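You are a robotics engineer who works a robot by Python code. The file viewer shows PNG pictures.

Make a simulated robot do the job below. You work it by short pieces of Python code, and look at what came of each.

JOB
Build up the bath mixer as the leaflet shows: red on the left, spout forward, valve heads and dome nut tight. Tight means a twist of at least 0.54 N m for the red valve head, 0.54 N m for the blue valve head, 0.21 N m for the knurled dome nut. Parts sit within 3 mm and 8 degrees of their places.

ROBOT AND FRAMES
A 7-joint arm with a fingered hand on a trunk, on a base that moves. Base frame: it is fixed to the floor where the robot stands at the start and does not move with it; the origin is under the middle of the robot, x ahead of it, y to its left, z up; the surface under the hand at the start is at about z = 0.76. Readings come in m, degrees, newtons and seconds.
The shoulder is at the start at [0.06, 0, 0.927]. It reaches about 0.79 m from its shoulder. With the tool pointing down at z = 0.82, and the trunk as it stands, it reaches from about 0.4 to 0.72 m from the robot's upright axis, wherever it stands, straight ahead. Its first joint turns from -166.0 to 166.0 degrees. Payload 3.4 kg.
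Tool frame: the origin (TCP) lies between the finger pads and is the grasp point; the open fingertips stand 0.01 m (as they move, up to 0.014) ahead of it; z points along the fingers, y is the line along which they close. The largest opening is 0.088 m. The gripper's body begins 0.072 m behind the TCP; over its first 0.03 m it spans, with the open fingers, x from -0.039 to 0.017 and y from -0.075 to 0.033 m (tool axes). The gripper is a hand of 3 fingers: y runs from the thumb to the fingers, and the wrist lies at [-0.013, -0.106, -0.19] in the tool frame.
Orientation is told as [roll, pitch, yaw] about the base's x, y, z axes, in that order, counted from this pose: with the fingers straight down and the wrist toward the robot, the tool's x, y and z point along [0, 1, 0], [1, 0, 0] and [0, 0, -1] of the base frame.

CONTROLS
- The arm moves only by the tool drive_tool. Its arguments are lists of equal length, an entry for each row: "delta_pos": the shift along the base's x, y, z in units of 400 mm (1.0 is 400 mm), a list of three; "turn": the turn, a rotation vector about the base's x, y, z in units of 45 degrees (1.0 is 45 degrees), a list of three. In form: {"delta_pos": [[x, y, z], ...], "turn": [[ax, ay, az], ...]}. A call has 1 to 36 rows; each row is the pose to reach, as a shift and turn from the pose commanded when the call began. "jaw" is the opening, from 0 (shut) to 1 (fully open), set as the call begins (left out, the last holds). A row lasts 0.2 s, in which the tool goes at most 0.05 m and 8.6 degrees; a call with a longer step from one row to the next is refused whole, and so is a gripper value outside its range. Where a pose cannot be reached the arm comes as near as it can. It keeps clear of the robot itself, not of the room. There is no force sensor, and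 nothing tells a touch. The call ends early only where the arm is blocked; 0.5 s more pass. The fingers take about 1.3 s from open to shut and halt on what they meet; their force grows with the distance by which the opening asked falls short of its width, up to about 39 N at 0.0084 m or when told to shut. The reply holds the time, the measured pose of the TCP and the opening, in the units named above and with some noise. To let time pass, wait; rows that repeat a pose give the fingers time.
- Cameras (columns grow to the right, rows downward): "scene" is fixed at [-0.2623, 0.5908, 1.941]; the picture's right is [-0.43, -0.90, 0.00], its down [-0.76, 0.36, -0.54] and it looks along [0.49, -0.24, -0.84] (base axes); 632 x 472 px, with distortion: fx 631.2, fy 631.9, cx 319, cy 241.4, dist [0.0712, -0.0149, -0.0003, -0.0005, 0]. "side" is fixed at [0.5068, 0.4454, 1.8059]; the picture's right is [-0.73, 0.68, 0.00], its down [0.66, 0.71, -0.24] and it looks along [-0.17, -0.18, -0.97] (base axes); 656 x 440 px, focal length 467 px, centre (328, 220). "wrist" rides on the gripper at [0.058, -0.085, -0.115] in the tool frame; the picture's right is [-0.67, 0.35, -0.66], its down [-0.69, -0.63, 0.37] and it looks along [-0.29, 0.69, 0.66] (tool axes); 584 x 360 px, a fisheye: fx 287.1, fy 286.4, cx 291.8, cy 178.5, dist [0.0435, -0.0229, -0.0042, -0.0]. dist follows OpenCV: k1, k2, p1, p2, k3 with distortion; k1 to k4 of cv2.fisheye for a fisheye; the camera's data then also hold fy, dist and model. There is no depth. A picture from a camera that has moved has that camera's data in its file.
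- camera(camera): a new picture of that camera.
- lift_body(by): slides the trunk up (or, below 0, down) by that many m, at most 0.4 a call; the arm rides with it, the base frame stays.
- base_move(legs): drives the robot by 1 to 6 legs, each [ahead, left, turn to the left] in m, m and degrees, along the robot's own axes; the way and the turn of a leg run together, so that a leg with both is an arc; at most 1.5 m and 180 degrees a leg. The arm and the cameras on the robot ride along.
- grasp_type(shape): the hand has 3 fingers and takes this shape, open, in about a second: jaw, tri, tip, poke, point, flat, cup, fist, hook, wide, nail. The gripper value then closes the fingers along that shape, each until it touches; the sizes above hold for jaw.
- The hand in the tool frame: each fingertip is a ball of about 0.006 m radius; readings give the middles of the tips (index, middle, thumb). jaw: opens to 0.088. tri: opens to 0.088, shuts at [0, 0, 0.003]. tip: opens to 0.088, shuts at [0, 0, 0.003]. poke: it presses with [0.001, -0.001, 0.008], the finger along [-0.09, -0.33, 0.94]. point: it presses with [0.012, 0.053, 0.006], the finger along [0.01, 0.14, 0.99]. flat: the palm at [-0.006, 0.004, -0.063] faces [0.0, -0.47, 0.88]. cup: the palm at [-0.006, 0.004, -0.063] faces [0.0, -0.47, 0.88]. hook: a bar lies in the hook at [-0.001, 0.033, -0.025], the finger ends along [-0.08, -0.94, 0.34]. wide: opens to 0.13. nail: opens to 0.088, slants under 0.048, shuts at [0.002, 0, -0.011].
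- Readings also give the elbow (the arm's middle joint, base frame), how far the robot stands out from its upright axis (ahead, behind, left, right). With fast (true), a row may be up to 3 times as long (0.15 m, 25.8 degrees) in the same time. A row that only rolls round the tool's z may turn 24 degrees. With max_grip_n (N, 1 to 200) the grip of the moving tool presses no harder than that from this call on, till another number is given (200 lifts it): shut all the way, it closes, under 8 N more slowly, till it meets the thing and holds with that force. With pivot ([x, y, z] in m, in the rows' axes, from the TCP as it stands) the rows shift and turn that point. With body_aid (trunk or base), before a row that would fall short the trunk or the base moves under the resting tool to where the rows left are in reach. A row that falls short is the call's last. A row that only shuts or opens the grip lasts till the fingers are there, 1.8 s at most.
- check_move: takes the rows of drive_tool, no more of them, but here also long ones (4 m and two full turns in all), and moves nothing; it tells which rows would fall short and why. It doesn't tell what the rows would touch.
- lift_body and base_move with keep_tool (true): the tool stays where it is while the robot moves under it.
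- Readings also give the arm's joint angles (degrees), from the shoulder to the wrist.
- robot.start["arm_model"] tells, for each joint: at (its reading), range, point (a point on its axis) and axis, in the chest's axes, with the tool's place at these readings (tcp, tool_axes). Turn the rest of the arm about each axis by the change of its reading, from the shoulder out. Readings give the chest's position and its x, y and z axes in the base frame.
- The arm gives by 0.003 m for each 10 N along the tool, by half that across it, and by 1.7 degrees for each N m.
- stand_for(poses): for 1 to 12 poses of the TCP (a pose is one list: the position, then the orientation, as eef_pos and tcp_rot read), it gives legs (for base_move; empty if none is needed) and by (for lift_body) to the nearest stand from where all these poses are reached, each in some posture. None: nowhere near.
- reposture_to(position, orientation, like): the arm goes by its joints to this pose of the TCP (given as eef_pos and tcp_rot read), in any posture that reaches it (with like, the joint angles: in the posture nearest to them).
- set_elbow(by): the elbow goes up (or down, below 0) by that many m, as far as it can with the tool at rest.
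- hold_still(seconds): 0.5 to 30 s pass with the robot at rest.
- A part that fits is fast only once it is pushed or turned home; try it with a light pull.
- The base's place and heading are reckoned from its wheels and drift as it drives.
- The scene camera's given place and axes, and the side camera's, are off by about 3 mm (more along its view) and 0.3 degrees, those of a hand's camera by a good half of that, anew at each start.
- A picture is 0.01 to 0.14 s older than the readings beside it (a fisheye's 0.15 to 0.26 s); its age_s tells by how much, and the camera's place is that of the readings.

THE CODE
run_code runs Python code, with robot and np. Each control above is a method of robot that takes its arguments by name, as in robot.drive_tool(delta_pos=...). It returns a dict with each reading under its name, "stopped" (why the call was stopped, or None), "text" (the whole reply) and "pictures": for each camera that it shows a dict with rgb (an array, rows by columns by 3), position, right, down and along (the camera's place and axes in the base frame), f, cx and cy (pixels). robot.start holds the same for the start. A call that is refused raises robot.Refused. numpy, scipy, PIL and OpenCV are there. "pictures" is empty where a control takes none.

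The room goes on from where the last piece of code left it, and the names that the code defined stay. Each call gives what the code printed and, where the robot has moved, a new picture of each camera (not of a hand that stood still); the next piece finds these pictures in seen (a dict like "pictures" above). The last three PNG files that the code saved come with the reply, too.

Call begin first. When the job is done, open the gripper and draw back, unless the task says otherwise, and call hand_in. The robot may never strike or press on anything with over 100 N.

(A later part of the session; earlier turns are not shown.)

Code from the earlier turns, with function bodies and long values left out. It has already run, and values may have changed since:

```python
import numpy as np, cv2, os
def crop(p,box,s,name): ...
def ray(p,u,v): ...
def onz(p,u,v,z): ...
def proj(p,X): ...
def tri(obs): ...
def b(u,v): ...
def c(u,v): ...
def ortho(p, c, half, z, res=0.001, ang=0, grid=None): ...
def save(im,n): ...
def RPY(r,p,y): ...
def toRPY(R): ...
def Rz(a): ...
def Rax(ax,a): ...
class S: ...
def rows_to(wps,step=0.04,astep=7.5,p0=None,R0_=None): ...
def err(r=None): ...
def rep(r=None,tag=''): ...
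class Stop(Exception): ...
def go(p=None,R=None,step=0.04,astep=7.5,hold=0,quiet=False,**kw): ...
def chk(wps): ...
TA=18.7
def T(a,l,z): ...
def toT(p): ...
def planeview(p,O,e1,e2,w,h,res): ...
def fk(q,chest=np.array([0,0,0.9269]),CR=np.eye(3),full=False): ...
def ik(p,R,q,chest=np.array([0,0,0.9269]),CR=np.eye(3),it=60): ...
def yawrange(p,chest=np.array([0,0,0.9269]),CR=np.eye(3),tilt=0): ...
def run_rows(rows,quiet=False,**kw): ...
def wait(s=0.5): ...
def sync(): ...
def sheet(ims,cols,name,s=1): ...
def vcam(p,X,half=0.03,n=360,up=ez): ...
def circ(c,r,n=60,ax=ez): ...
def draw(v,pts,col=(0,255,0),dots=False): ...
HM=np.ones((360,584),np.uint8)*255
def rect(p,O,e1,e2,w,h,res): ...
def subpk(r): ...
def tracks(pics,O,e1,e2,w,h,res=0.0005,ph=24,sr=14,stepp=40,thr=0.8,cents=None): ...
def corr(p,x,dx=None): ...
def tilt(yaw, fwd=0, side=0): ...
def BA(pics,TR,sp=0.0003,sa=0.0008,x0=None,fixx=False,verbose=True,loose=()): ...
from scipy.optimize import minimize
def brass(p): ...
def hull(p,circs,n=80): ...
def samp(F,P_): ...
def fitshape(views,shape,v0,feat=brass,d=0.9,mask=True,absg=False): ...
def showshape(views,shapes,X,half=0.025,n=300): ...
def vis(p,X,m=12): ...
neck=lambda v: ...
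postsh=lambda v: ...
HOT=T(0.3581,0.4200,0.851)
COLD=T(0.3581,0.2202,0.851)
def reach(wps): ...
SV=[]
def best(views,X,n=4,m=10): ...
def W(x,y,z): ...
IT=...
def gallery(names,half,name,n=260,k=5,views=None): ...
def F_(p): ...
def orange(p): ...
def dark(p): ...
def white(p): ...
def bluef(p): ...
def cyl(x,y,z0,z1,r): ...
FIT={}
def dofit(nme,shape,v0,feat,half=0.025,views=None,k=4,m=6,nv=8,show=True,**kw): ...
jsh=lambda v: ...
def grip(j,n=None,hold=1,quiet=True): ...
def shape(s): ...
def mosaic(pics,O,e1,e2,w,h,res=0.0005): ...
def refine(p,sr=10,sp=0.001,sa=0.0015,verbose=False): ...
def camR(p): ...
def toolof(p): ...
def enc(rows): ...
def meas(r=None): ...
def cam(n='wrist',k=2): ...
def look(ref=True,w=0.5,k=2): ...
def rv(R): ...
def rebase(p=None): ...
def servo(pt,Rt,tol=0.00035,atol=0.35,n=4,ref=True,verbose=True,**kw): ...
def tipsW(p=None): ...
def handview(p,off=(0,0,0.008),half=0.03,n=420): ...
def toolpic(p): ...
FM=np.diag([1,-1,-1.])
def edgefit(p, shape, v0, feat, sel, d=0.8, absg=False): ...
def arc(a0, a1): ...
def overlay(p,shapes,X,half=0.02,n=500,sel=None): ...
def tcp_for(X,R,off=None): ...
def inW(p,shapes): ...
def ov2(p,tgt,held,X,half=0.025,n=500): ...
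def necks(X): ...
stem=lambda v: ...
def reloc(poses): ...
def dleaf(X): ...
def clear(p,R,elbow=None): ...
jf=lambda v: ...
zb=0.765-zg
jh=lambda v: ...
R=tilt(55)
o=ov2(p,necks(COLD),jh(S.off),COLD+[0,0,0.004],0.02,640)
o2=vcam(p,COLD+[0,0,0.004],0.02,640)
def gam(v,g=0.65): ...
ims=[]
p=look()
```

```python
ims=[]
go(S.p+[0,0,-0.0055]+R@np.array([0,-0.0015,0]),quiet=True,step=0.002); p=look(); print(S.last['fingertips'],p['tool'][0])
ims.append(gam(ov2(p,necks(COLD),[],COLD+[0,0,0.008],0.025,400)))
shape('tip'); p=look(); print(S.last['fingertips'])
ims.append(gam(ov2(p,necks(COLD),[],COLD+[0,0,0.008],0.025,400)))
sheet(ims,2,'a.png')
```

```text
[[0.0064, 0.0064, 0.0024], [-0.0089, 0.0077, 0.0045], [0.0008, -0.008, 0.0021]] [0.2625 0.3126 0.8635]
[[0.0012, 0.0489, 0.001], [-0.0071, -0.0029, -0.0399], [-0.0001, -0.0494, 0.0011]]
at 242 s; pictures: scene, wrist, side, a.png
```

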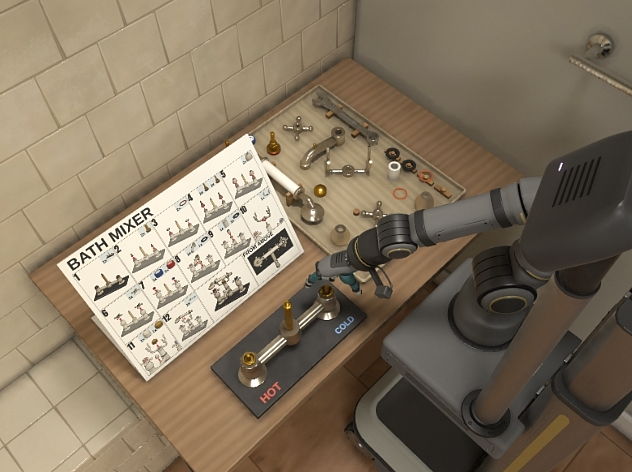

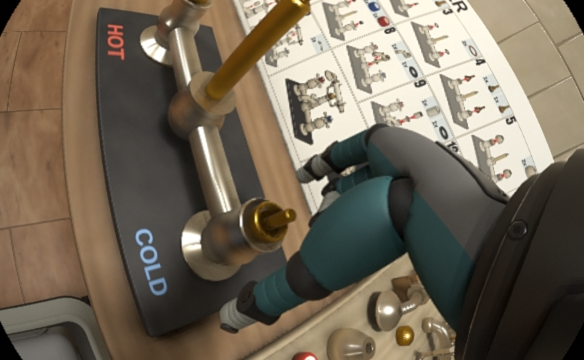

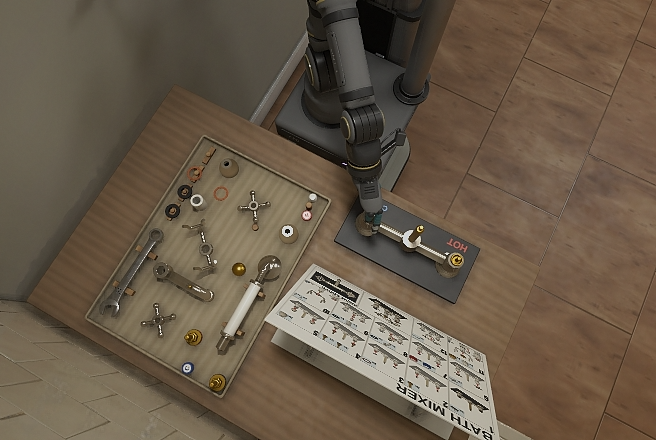

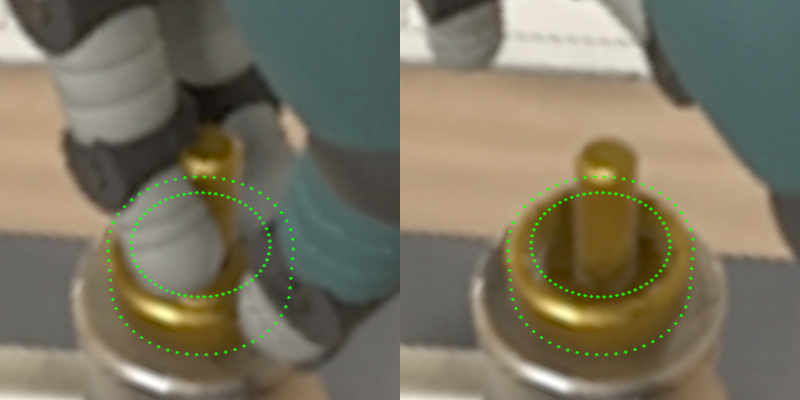

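```python
go(S.p+[0,0,0.07],quiet=True)
go(T(0.45,0.08,0.92),tilt(35),quiet=True)
shape('nail'); grip(0.5)
RV=[]
for a,l,z,y in [(0.47,-0.12,0.83,20),(0.46,-0.19,0.83,-20),(0.44,-0.19,0.83,-70),(0.45,-0.12,0.83,-70)]:
    p,R=T(a,l,z),tilt(y); ok,t=reach([(p+[0,0,0.04],R),(p,R)])
    if not ok: print(t[:200]); continue
    go(p+[0,0,0.04],R,quiet=True); go(p,R,quiet=True); RV.append(look(False))
rep(); SV+=RV
HM0=HM.copy()
gal=[gam(vcam(p,IT['ring2'],0.04,400),0.8) for p in RV]+[gam(vcam(p,IT['ring1'],0.04,400),0.8) for p in RV]
sheet(gal,len(RV),'a.png')
```

```text
t 261.1 pos [0.4628, 0.0315, 0.8304] rot [0.1, 0.4, -69.5] open 0.0437 err mm [-1.4 -0.8  0.5] deg [0.4 0.  0.4] q [-10.0, 3.2, -13.4, 124.7, -43.8, 57.6, 111.4]
at 261 s; pictures: scene, wrist, side, a.png
```

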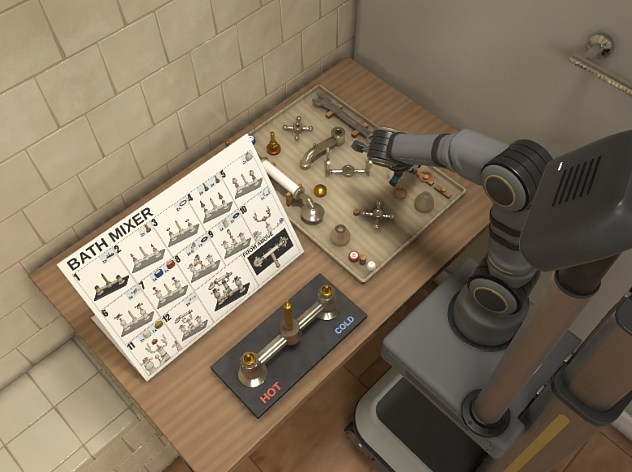

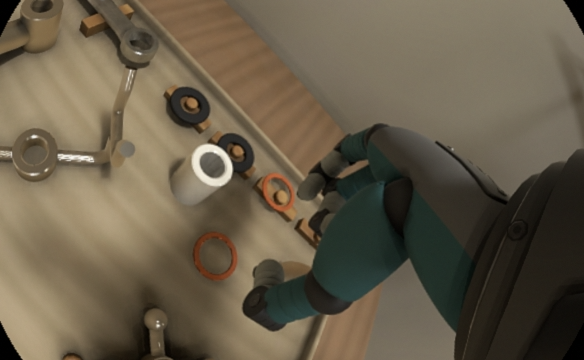

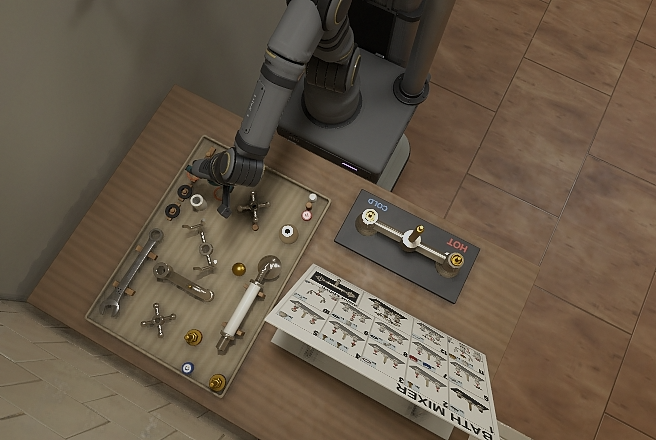

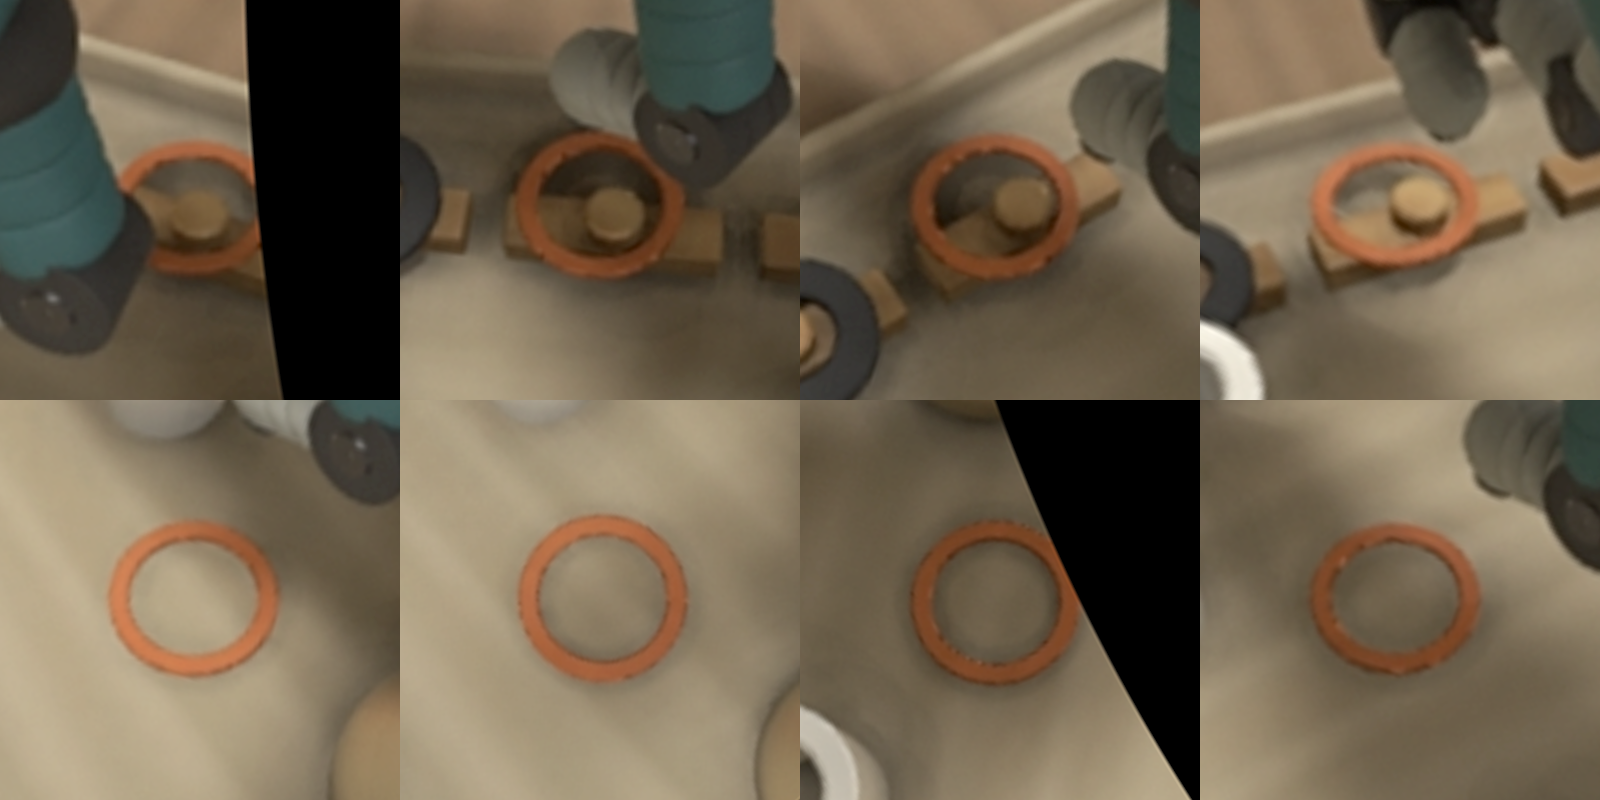

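```python
ims=[]
def ringsh(v):
    n=np.array([v[3],v[4],0.02]); n/=np.linalg.norm(n); c_=np.array(v[:3]); return [[(c_,0.0168,n),(c_-n*0.002,0.0168,n)]]
v,s=fitshape(RV[1:]+best(SV[:18],IT['ring2'],2,6),ringsh,[0.478,-0.0403,0.776,0,0],orange,mask=False); print('ring2',v,s,np.degrees(v[3:]/0.02),toT(v[:3])); FIT['ring2']=v
v,s=fitshape([RV[0],RV[1],RV[3]]+best(SV[:18],IT['ring1'],3,6),ringsh,[0.4643,0.0358,0.767,0,0],orange,mask=False); print('ring1',v,s,np.degrees(v[3:]/0.02),toT(v[:3])); FIT['ring1']=v
R1=np.array([v[0],v[1],0.765]); R=tilt(79)
go(T(0.48,-0.12,0.87),tilt(0),quiet=True)
print(reach([(R1+[0,0,0.09],R),(R1+[0,0,-0.006],R)])[1][:300])
go(R1+[0,0,0.09],R,quiet=True)
p=servo(R1+[0,0,0.015],R,n=2,step=0.02); print(S.last['fingertips'])
rf=lambda v:[cyl(v[0],v[1],0.767,0.765,0.0168)]
v,s=fitshape([p],rf,R1[:2],orange,mask=False); print(v,s)
sheet([gam(ov2(p,rf(v),[],R1+[0,0,0.01],0.06,700),0.8)],1,'a.png')
```

```text
ring2 [ 0.4789 -0.0408  0.7744 -0.0009  0.0005] 0.14254937 [-2.5214  1.5615] [ 0.4405 -0.1922  0.7744]
ring1 [ 0.4645  0.0353  0.7664 -0.     -0.0004] 0.15506639 [-0.0911 -1.0486] [ 0.4513 -0.1155  0.7664]
every row is in reach
fingertips at the last pose, as now bent (base frame): [[0.469, 0.064, 0.769], [0.471, 0.032, 0.798], [0.458, 0.008, 0.77]]
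 servo [ 1.07 -0.54  1.07] [ 0.14 -0.06 -0.24] 0
 servo [-0.77 -0.55  1.01] [ 0.2   0.12 -0.18] 0
[[-0.0004, 0.0281, -0.0096], [-0.0082, -0.0032, -0.0392], [0.0003, -0.0289, -0.0112]]
[0.4636 0.0358] 0.15007389
at 269 s; pictures: scene, wrist, side, a.png
```

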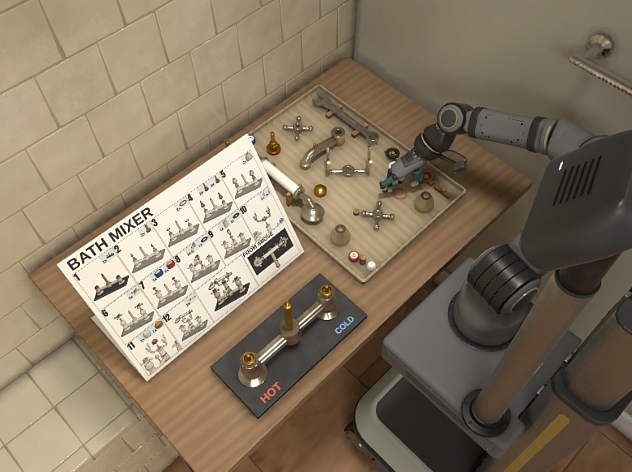

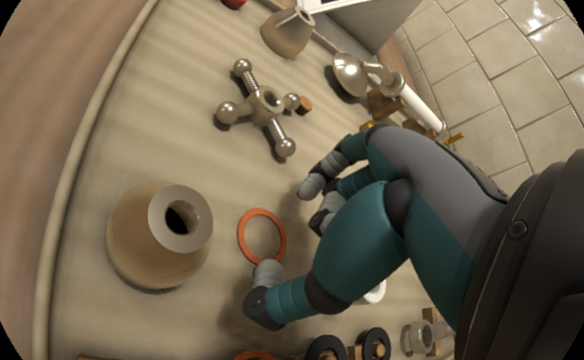

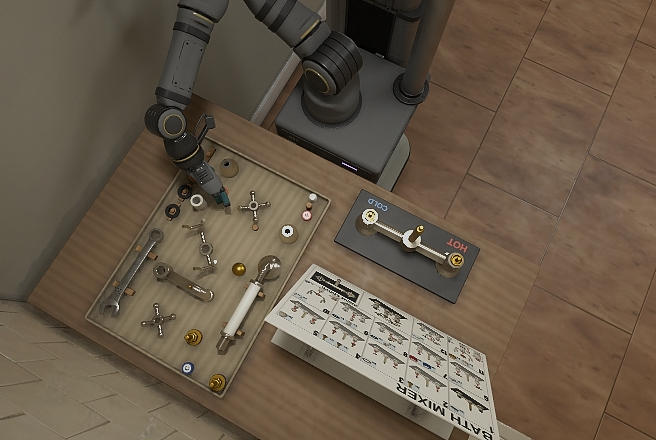

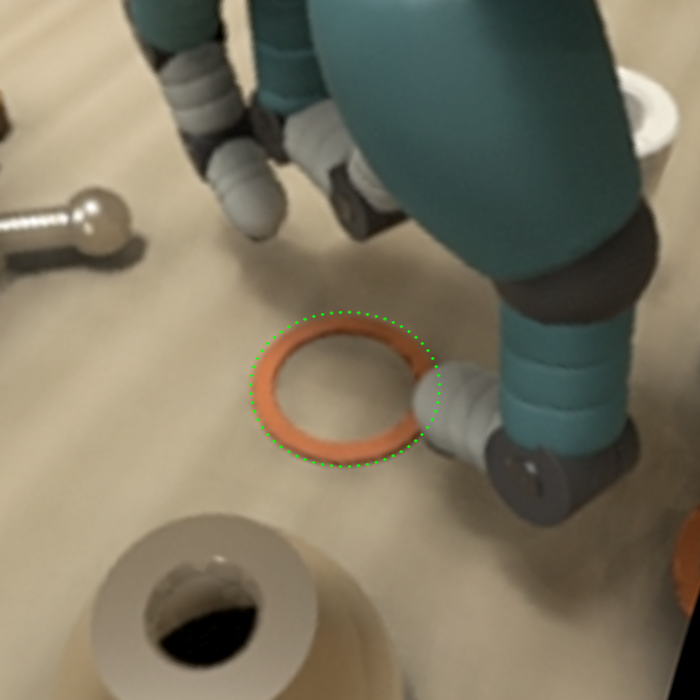

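```python
def gray(p): return cv2.GaussianBlur(p['rgb'].astype(np.float32).mean(2),(0,0),0.7)
def pshift(p0,p1,u,v,h=7,sr=6):
    a,b_=gray(p0),gray(p1); u,v=int(round(u)),int(round(v))
    s=subpk(cv2.matchTemplate(b_[v-h-sr:v+h+1+sr,u-h-sr:u+h+1+sr],a[v-h:v+h+1,u-h:u+h+1],cv2.TM_CCOEFF_NORMED))
    return (round(float(s[0]-sr),2),round(float(s[1]-sr),2)) if s else None
R1[:2]=(R1[:2]+v)/2
G1=R1-R@np.array([0.0012,0,0])
p=servo(G1+[0,0,0.005],R,n=2,step=0.005,ref=False); p0=p; rebase(p)
for dz in (0.002,0.0005,-0.001,-0.0025,-0.004,-0.0055):
    go(G1+[0,0,dz],R,quiet=True); p=look(False)
    a,b_=pshift(p0,p,254,303),pshift(p0,p,331,165)
    print(dz,((p['tool'][0]-G1)*1000).round(1),a,b_,S.last['fingertips'][::2])
    if a and b_ and np.hypot(*a)>0.6 and np.hypot(*b_)>0.6: break
sheet([gam(ov2(p,rf(R1),[],R1+[0,0,0.005],0.045,600),0.8)],1,'a.png')
```

```text
servo [-1.18  0.48 -1.79] [ 0.04  0.04 -0.17] None
 servo [0.55 1.6  0.77] [ 0.13  0.01 -0.22] None
0.002 [0.5 1.4 1.9] (0.03, -0.05) (-0.0, -0.05) [[-0.0004, 0.0281, -0.0096], [0.0003, -0.0289, -0.0112]]
0.0005 [0.  0.2 0.5] (0.02, -0.06) (-0.02, -0.03) [[-0.0004, 0.0281, -0.0096], [0.0003, -0.0289, -0.0112]]
-0.001 [-0.1  1.2 -1.5] (0.02, -0.05) (-0.02, -0.04) [[-0.0004, 0.0281, -0.0096], [0.0003, -0.0289, -0.0112]]
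-0.0025 [-0.2  1.1 -2.5] (-0.01, -0.06) (-0.01, -0.06) [[-0.0004, 0.0281, -0.0096], [0.0003, -0.0289, -0.0112]]
-0.004 [ 0.5 -0.8 -4.2] (0.02, -0.09) (0.24, -0.33) [[-0.0004, 0.0276, -0.0112], [0.0003, -0.0289, -0.0112]]
-0.0055 [ 0.2  1.4 -4.7] (-0.39, -0.63) (0.19, -1.08) [[0.0009, 0.0274, -0.0109], [0.0009, -0.0289, -0.012]]
at 277 s; pictures: scene, wrist, side, a.png
```

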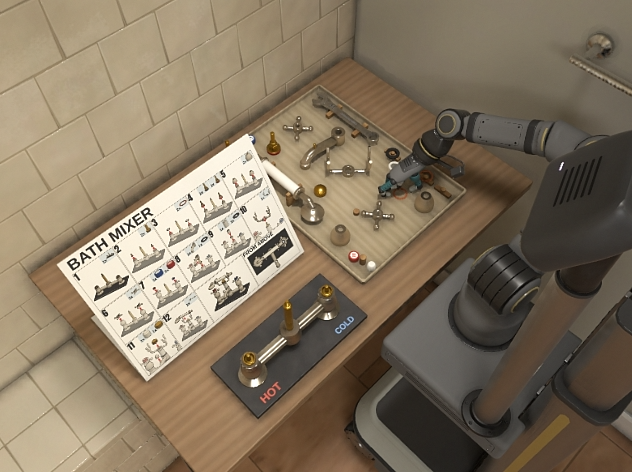

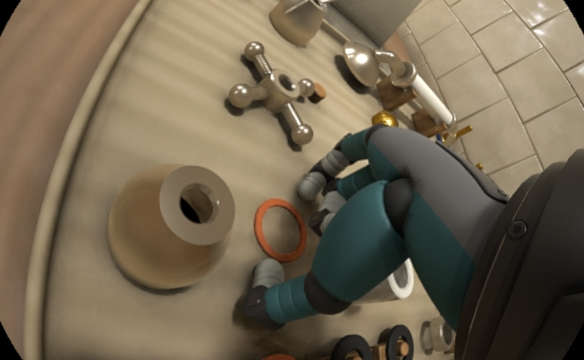

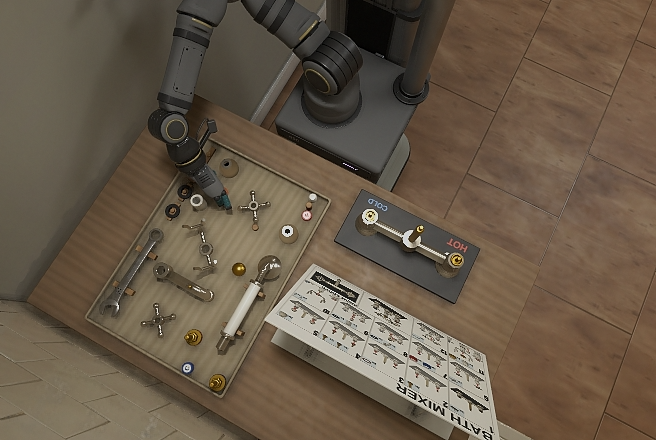

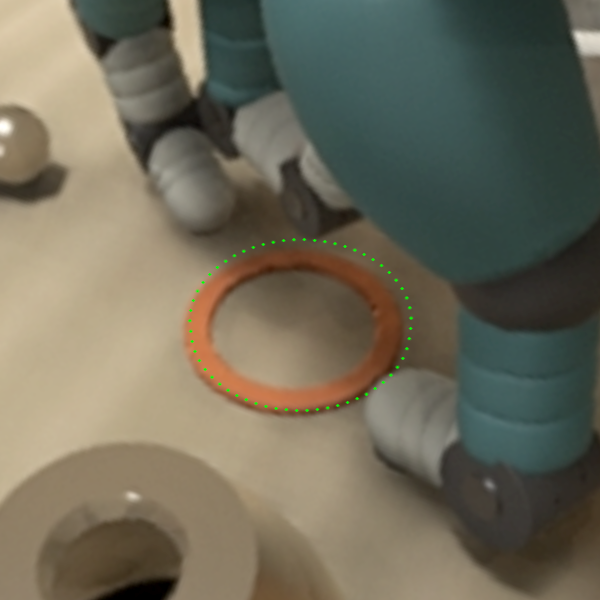

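```python
grip(0.0,5); wait(0.5); rep(); print(S.last['fingertips'])
pa=look(False)
go(S.p+[0,0,0.024],step=0.008,quiet=True); pb=look(False); print(S.last['fingertips'],S.last['opening'])
sheet([gam(vcam(toolpic(q),[0,0,0.005],0.035,500),0.8) for q in (pa,pb)],2,'a.png')
```

```text
t 278.8 pos [0.4663, 0.0379, 0.7624] rot [0.3, -0.2, 78.7] open 0.0287 err mm [1.7 0.8 3. ] deg [ 0.3  0.3 -0.4] q [-81.1, -59.0, -101.4, 115.8, -26.9, 49.6, -71.5] 
[[0.001, 0.0192, -0.0111], [-0.0067, -0.0029, -0.0416], [0.0005, -0.0215, -0.0108]]
[[0.0015, 0.0198, -0.0097], [-0.007, -0.0031, -0.0448], [0.0009, -0.0212, -0.0107]] 0.0275
at 281 s; pictures: scene, wrist, side, a.png
```

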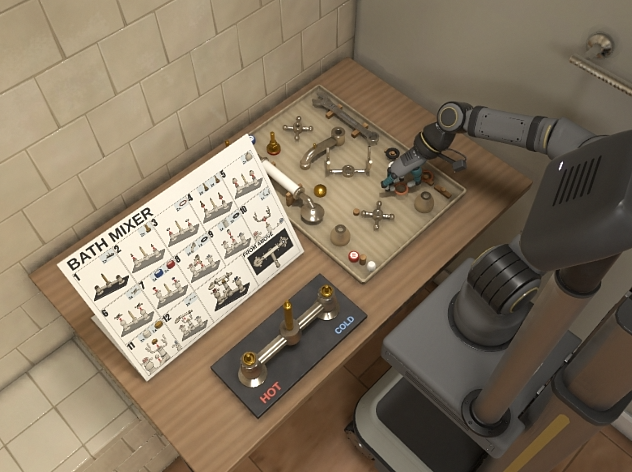

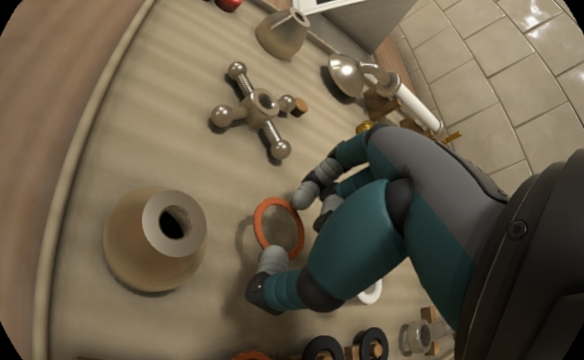

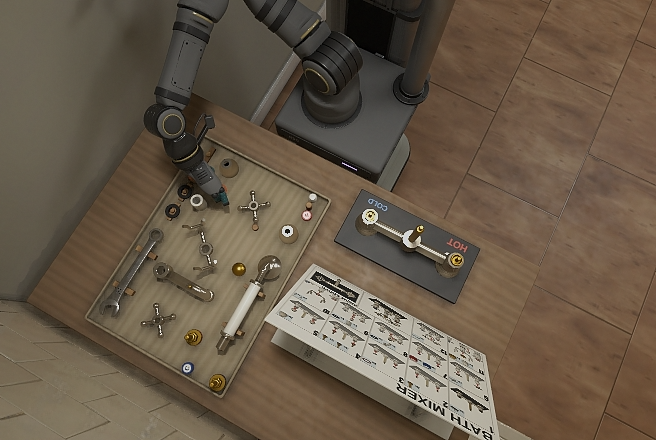

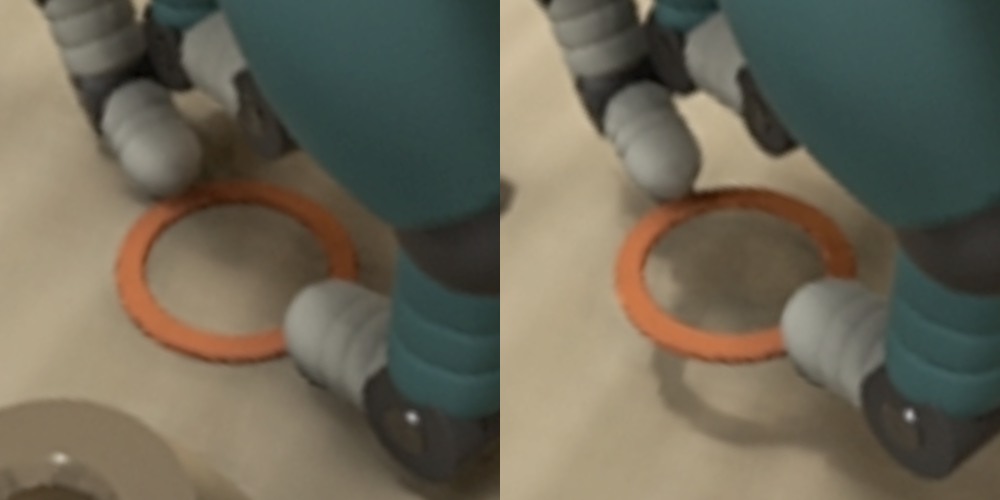

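```python
def ringfit(p,v0,r=0.0148,feat=orange,tiltfree=True,w=0.0031):
    q=toolpic(p); F=feat(q); v0=np.array(v0,float)
    def pts(v,rr):
        n=np.array([v[3],v[4],0.02]); n/=np.linalg.norm(n); return proj(q,circ(v[:3],rr,90,n))
    def full(d): return v0+(np.array([d[0],d[1],0,d[2],d[3]]) if tiltfree else np.array([d[0],d[1],0,0,0]))*1e-3
    def cost(d):
        v=full(d); g=samp(F,pts(v,r))-0.5*(samp(F,pts(v,r+w))+samp(F,pts(v,r-w))); return -g.mean()
    n=4 if tiltfree else 2; d=np.zeros(n)
    for st in (1.5,0.4): d=minimize(cost,d,method='Nelder-Mead',options=dict(initial_simplex=np.vstack([d,d+np.eye(n)*st]),xatol=0.01,fatol=1e-5)).x
    v=full(d); print('ring in hand',(v[:3]*1000).round(2),'tilt',np.degrees(v[3:]/0.02).round(1),'score %.3f'%-cost(d)); return v
def ringshape(v,ro=0.0165,ri=0.013):
    n=np.array([v[3],v[4],0.02]); n/=np.linalg.norm(n); return [[(v[:3],ro,n)],[(v[:3],ri,n)]]
vr=ringfit(pa,[0.001,0,0.0062,0,0]); vr=ringfit(pb,vr)
go(S.p+[0,0,0.11],quiet=True,step=0.03)
go(T(0.47,0.05,0.96),tilt(65),quiet=True,step=0.03)
R=tilt(65)
go(T(0.43,0.25,0.97),R,quiet=True,step=0.03)
go(HOT+[0,0,0.11],R,quiet=True,step=0.03)
go(HOT+[0,0,0.04],R,quiet=True,step=0.02); p=look(); vr=ringfit(p,vr); S.off=vr[:3]-[0,0,0.0015]; rebase(p)
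p=servo(tcp_for(HOT+[0,0,0.003],R),R,step=0.01,n=2); vr=ringfit(p,vr); S.off=vr[:3]-[0,0,0.0015]; print(S.last['fingertips'])
sheet([gam(ov2(p,necks(HOT)[:1],ringshape(vr),HOT+[0,0,0.004],0.028,640),0.8)],1,'a.png')
```

```text
ring in hand [3.75 2.06 6.2 ] tilt [-0.5 -1.1] score 0.230
ring in hand [4.2  2.22 6.2 ] tilt [-1.3 -3.6] score 0.226
ring in hand [5.   3.09 6.2 ] tilt [-5.5 -1.6] score 0.241
 servo [1.16 0.32 0.5 ] [-0.11 -0.15 -0.07] 50
 servo [-0.31 -0.34  0.31] [ 0.18  0.36 -0.08] 50
ring in hand [4.46 1.78 6.2 ] tilt [-2.4 -2.5] score 0.182
[[0.0009, 0.0194, -0.0102], [-0.007, -0.0029, -0.0452], [0.0005, -0.0202, -0.0118]]
at 294 s; pictures: scene, wrist, side, a.png
```

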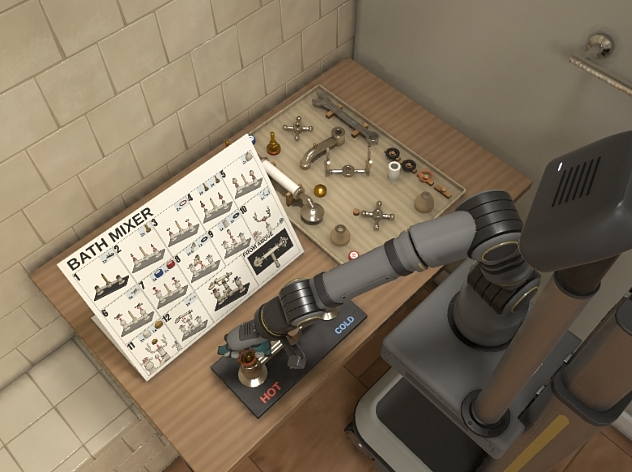

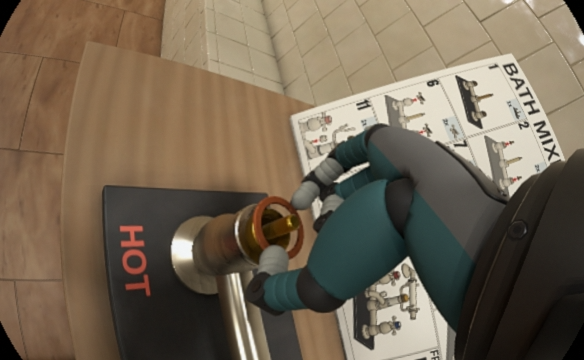

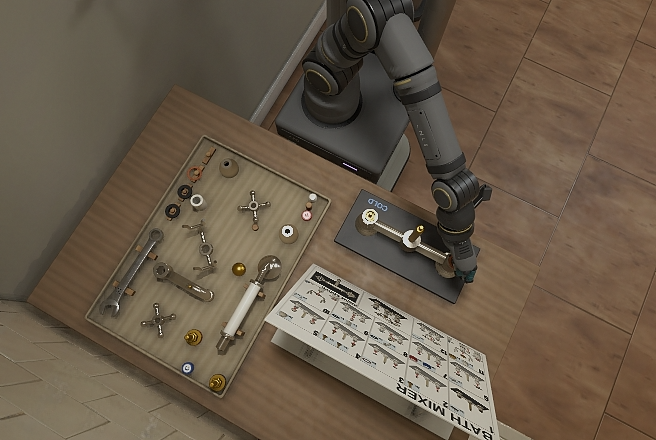

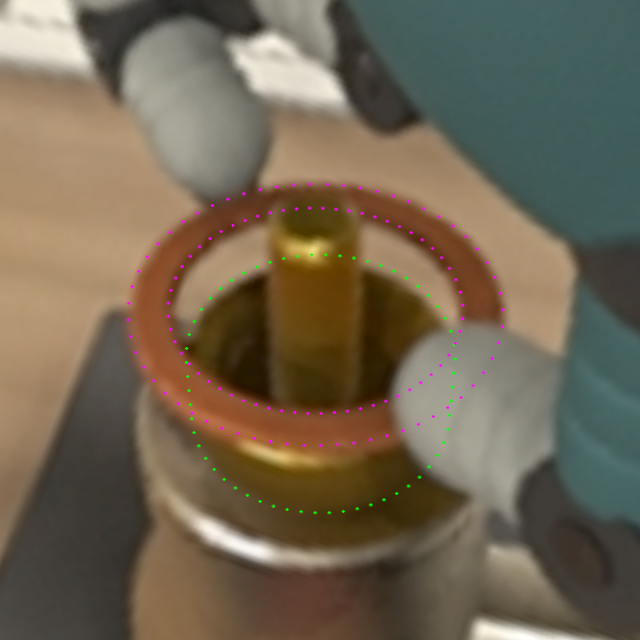

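```python
vr=ringfit(p,np.r_[vr[:2],0.0055,vr[3:]]); S.off=vr[:3]-[0,0,0.0015]
rebase(p); p=servo(tcp_for(HOT+[0,0,0.001],R),R,n=2); rebase(p)
ims=[]
for dz in (-0.002,-0.005):
    go(tcp_for(HOT+[0,0,dz],R),R,step=0.0015,quiet=True); p=look(); print(((p['tool'][0]-S.p)*1000).round(1)); v2=ringfit(p,vr)
    ims.append(gam(ov2(p,necks(HOT)[:1],ringshape(vr),HOT+[0,0,0.0],0.028,500),0.8))
sheet(ims,2,'a.png')
```

```text
ring in hand [4.17 1.18 5.5 ] tilt [-1.9 -2.5] score 0.182
 servo [0.37 0.27 0.43] [ 0.01 -0.06 -0.09] 50
 servo [0.34 0.08 0.08] [ 0.05 -0.    0.41] 50
[-0.5 -0.2  1.2]
ring in hand [3.36 0.3  5.5 ] tilt [-3.6 -1.9] score 0.074
[-0.1 -0.   0.4]
ring in hand [5.33 2.41 5.5 ] tilt [-1.1  5.3] score 0.134
at 298 s; pictures: scene, wrist, side, a.png
```

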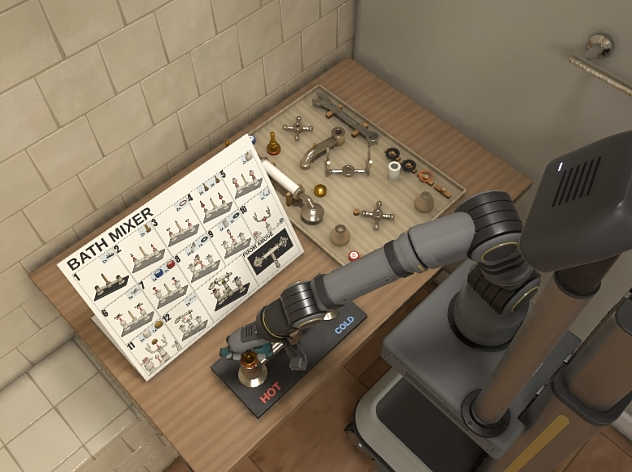

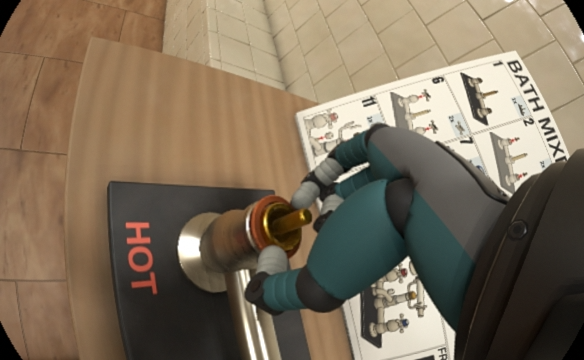

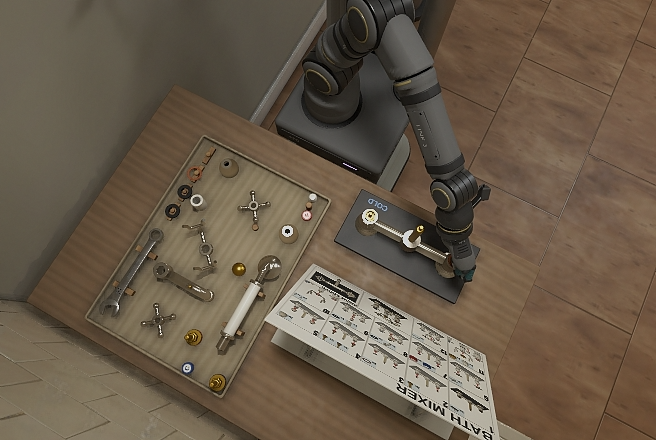

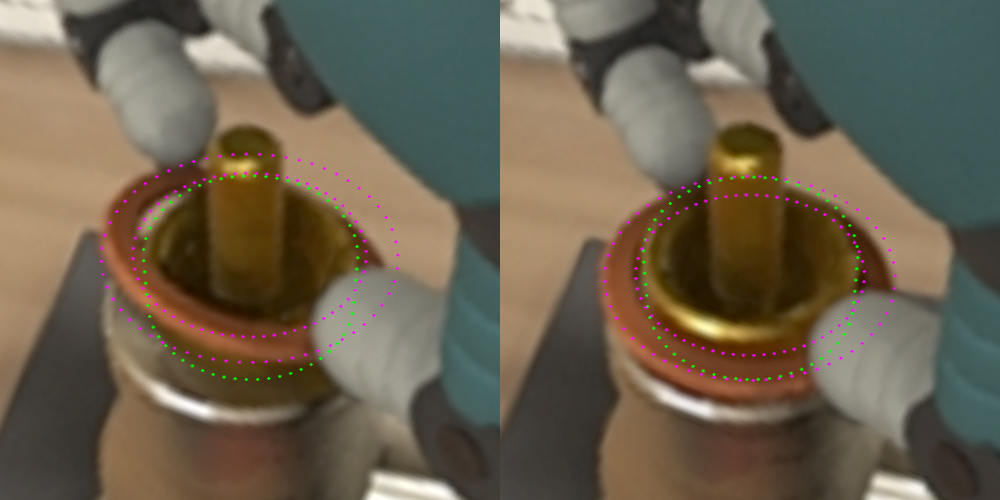

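```python
print(S.last['opening'],S.last['fingertips'])
grip(0.5); go(S.p+[0,0,0.04],step=0.01,quiet=True); pa=look()
go(HOT+[0,0,0.06],tilt(110),quiet=True); pb=look()
def ringW(views,X,z,r=0.0148,feat=orange,w=0.0031):
    Fs=[feat(p) for p in views]; v0=np.array([X[0],X[1],z,0,0])
    def cost(d):
        v=v0+d*1e-3; n=np.array([v[3],v[4],0.02]); n/=np.linalg.norm(n)
        return -np.mean([(samp(F,proj(p,circ(v[:3],r,90,n)))-0.5*(samp(F,proj(p,circ(v[:3],r+w,90,n)))+samp(F,proj(p,circ(v[:3],r-w,90,n))))).mean() for p,F in zip(views,Fs)])
    d=np.zeros(5)
    for st in (1.5,0.4): d=minimize(cost,d,method='Nelder-Mead',options=dict(initial_simplex=np.vstack([d,d+np.eye(5)*st]),xatol=0.01,fatol=1e-5)).x
    v=v0+d*1e-3; print('ring',(v[:3]-[X[0],X[1],0])*1000,'tilt',np.degrees(v[3:]/0.02).round(1),-cost(d)); return v
v=ringW([pa,pb],HOT,0.844)
sheet([gam(ov2(q,ringshape(v),[],HOT,0.028,500),0.8) for q in (pa,pb)],2,'a.png')
```

```text
0.027 [[0.0005, 0.0191, -0.011], [-0.007, -0.0028, -0.0452], [0.0015, -0.0222, -0.0109]]
ring [ -0.2661   0.0778 846.1236] tilt [-3.5 -4. ] 0.15245062
at 304 s; pictures: scene, wrist, side, a.png
```

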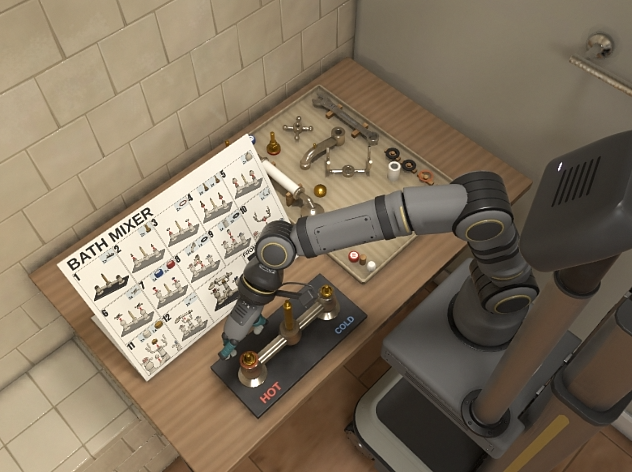

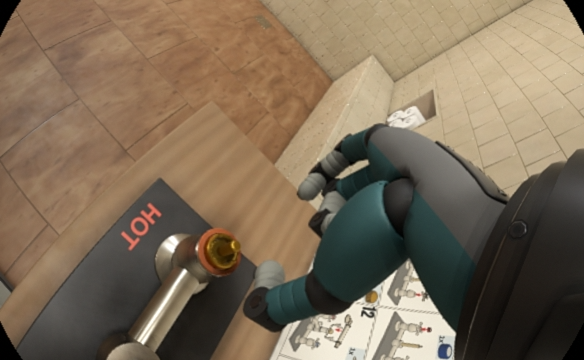

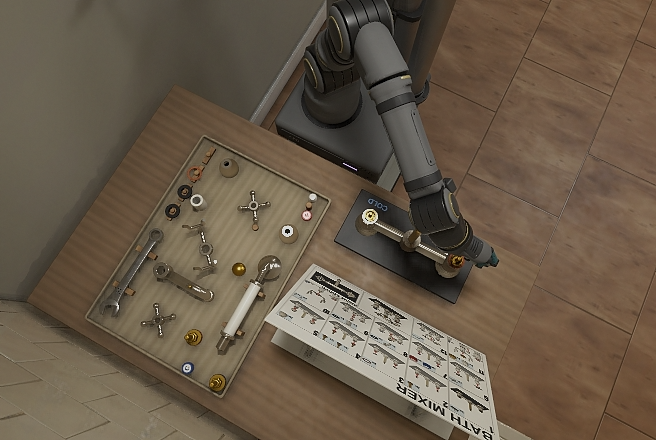

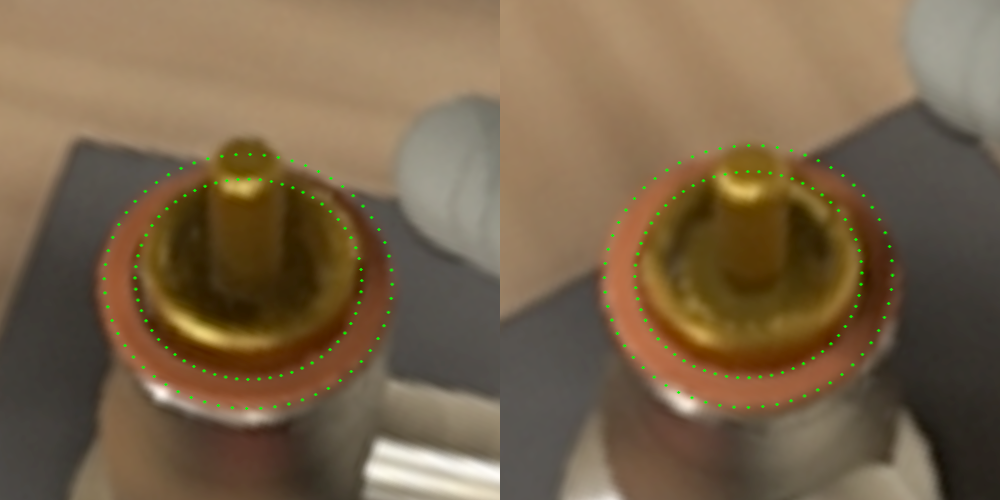

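```python
def topmap(views,a,l,z,half=0.07,res=0.0003):
    out=[]
    for p in views:
        im=ortho(p,T(a,l,0)[:2],half,z,res,TA).copy(); n=im.shape[0]; ov=im.copy()
        for k in np.arange(np.ceil((a-half)/0.01),(a+half)/0.01):
            y=int(round((a+half-k*0.01)/res)); cv2.line(ov,(0,y),(n,y),(0,255,255),1)
            if k%2==0: cv2.putText(im,'%d'%(k*10),(2,y-2),0,0.4,(255,255,0),1); cv2.putText(ov,'%d'%(k*10),(2,y-2),0,0.4,(255,255,0),1)
        for k in np.arange(np.ceil((l-half)/0.01),(l+half)/0.01):
            x=int(round((l+half-k*0.01)/res)); cv2.line(ov,(x,0),(x,n),(0,255,255),1)
            if k%2==0: cv2.putText(im,'%d'%(k*10),(x+2,12),0,0.4,(255,255,0),1); cv2.putText(ov,'%d'%(k*10),(x+2,12),0,0.4,(255,255,0),1)
        out.append(cv2.addWeighted(im,0.8,ov,0.2,0))
    return out
sheet(topmap([SV[8],RV[2],RV[3]],0.45,-0.18,0.775,0.075),3,'a.png')
```

```text
at 304 s; pictures: a.png
```

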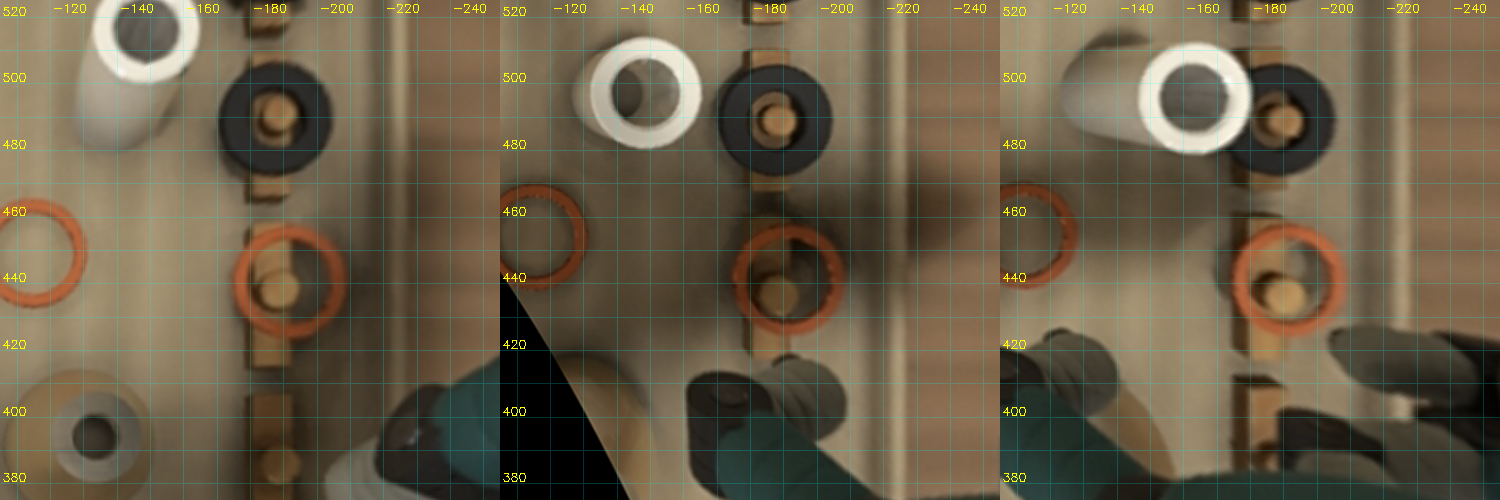

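```python
R2=np.array([0.4789,-0.0408,0.7744]); R=tilt(-99)
go([S.p[0],S.p[1],0.97],quiet=True); go(T(0.43,0.25,0.97),tilt(60),quiet=True); go(T(0.47,0.0,0.93),tilt(10),quiet=True)
print(reach([(R2+[0,0,0.1],tilt(-40)),(R2+[0,0,0.08],R),(R2+[0,0,-0.008],R)])[1][:300])
go(R2+[0,0,0.1],tilt(-40),quiet=True,jaw=0.46); go(R2+[0,0,0.08],R,quiet=True)
p=servo(R2+[0,0,0.012],R,n=2,step=0.02,ref=False); print(S.last['fingertips'])
rf2=lambda v:[cyl(v[0],v[1],0.7744,0.7724,0.0165)]
v=ringfit(p,np.r_[FM@p['tool'][1].T@(R2-p['tool'][0]),0,0],tiltfree=False)
X=p['tool'][0]+p['tool'][1]@FM@v[:3]; print((X-R2)*1000)
sheet([gam(ov2(p,rf2(X),[],R2+[0,0,0.005],0.06,700),0.8)],1,'a.png')
```

```text
every row is in reach
fingertips at the last pose, as now bent (base frame): [[0.475, -0.068, 0.778], [0.472, -0.036, 0.807], [0.483, -0.011, 0.778]]
 servo [-0.07  0.07 -1.78] [-0.13  0.11 -0.26] None
 servo [0.37 0.07 1.24] [0.37 0.01 0.22] None
[[0.0007, 0.0277, -0.0105], [-0.007, -0.004, -0.0401], [0.0008, -0.0272, -0.0108]]
ring in hand [  0.43   0.73 -10.76] tilt [0. 0.] score 0.173
[ 0.173   0.518  -0.0034]
at 316 s; pictures: scene, wrist, side, a.png
```

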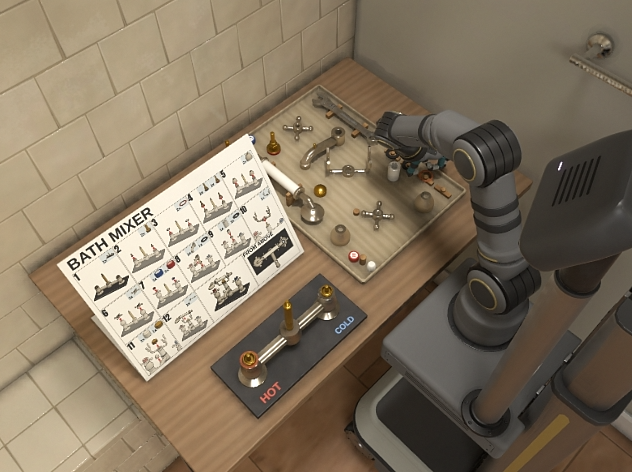

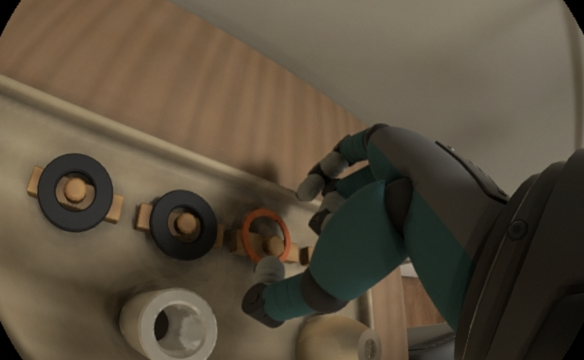

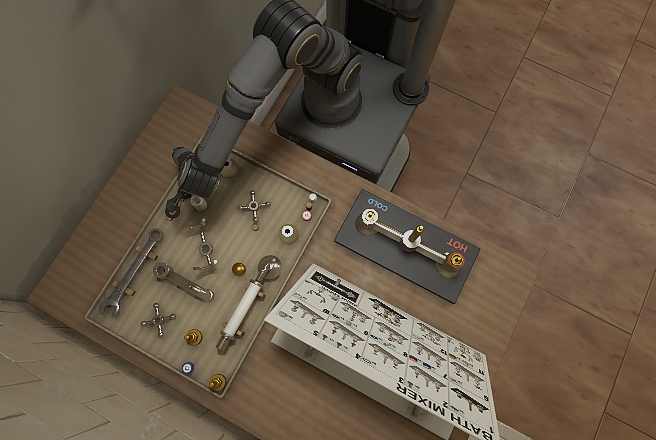

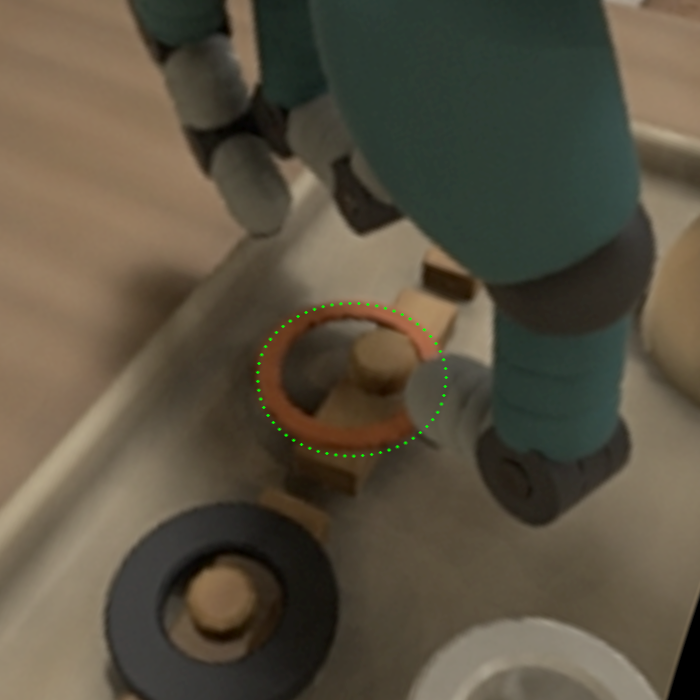

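```python
G2=np.array([X[0],X[1],0.7682])-R@np.array([0.0012,0.0012,0])
p0=p; rebase(p); es=[]
for dz in (0.010,0.005,0.002,0.0):
    go(G2+[0,0,dz],R,quiet=True,step=0.004); p=look(False); es.append(p['tool'][0]-S.p)
    a,b_=pshift(p0,p,254,303),pshift(p0,p,331,165)
    print(dz,((p['tool'][0]-G2)*1000).round(1),a,b_)
    if dz==0.005: S.p=S.p+np.mean(es,0)
v=ringfit(p,np.r_[FM@p['tool'][1].T@(R2-p['tool'][0]),0,0],tiltfree=False)
sheet([gam(ov2(p,[],ringshape(v),R2+[0,0,0.003],0.04,600),0.7)],1,'a.png')
```

```text
0.01 [ 0.2  0.4 10.6] (-0.12, 0.18) (0.17, 0.26)
0.005 [2.  0.7 4.7] (-0.12, 0.37) (0.09, 0.22)
0.002 [-0.3  0.6  2. ] (-0.64, 1.2) (0.13, 0.24)
0.0 [-0.2  0.1  1.3] (-0.46, 0.54) (0.09, 0.33)
ring in hand [ 1.28 -1.62  4.88] tilt [0. 0.] score 0.213
at 321 s; pictures: scene, wrist, side, a.png
```

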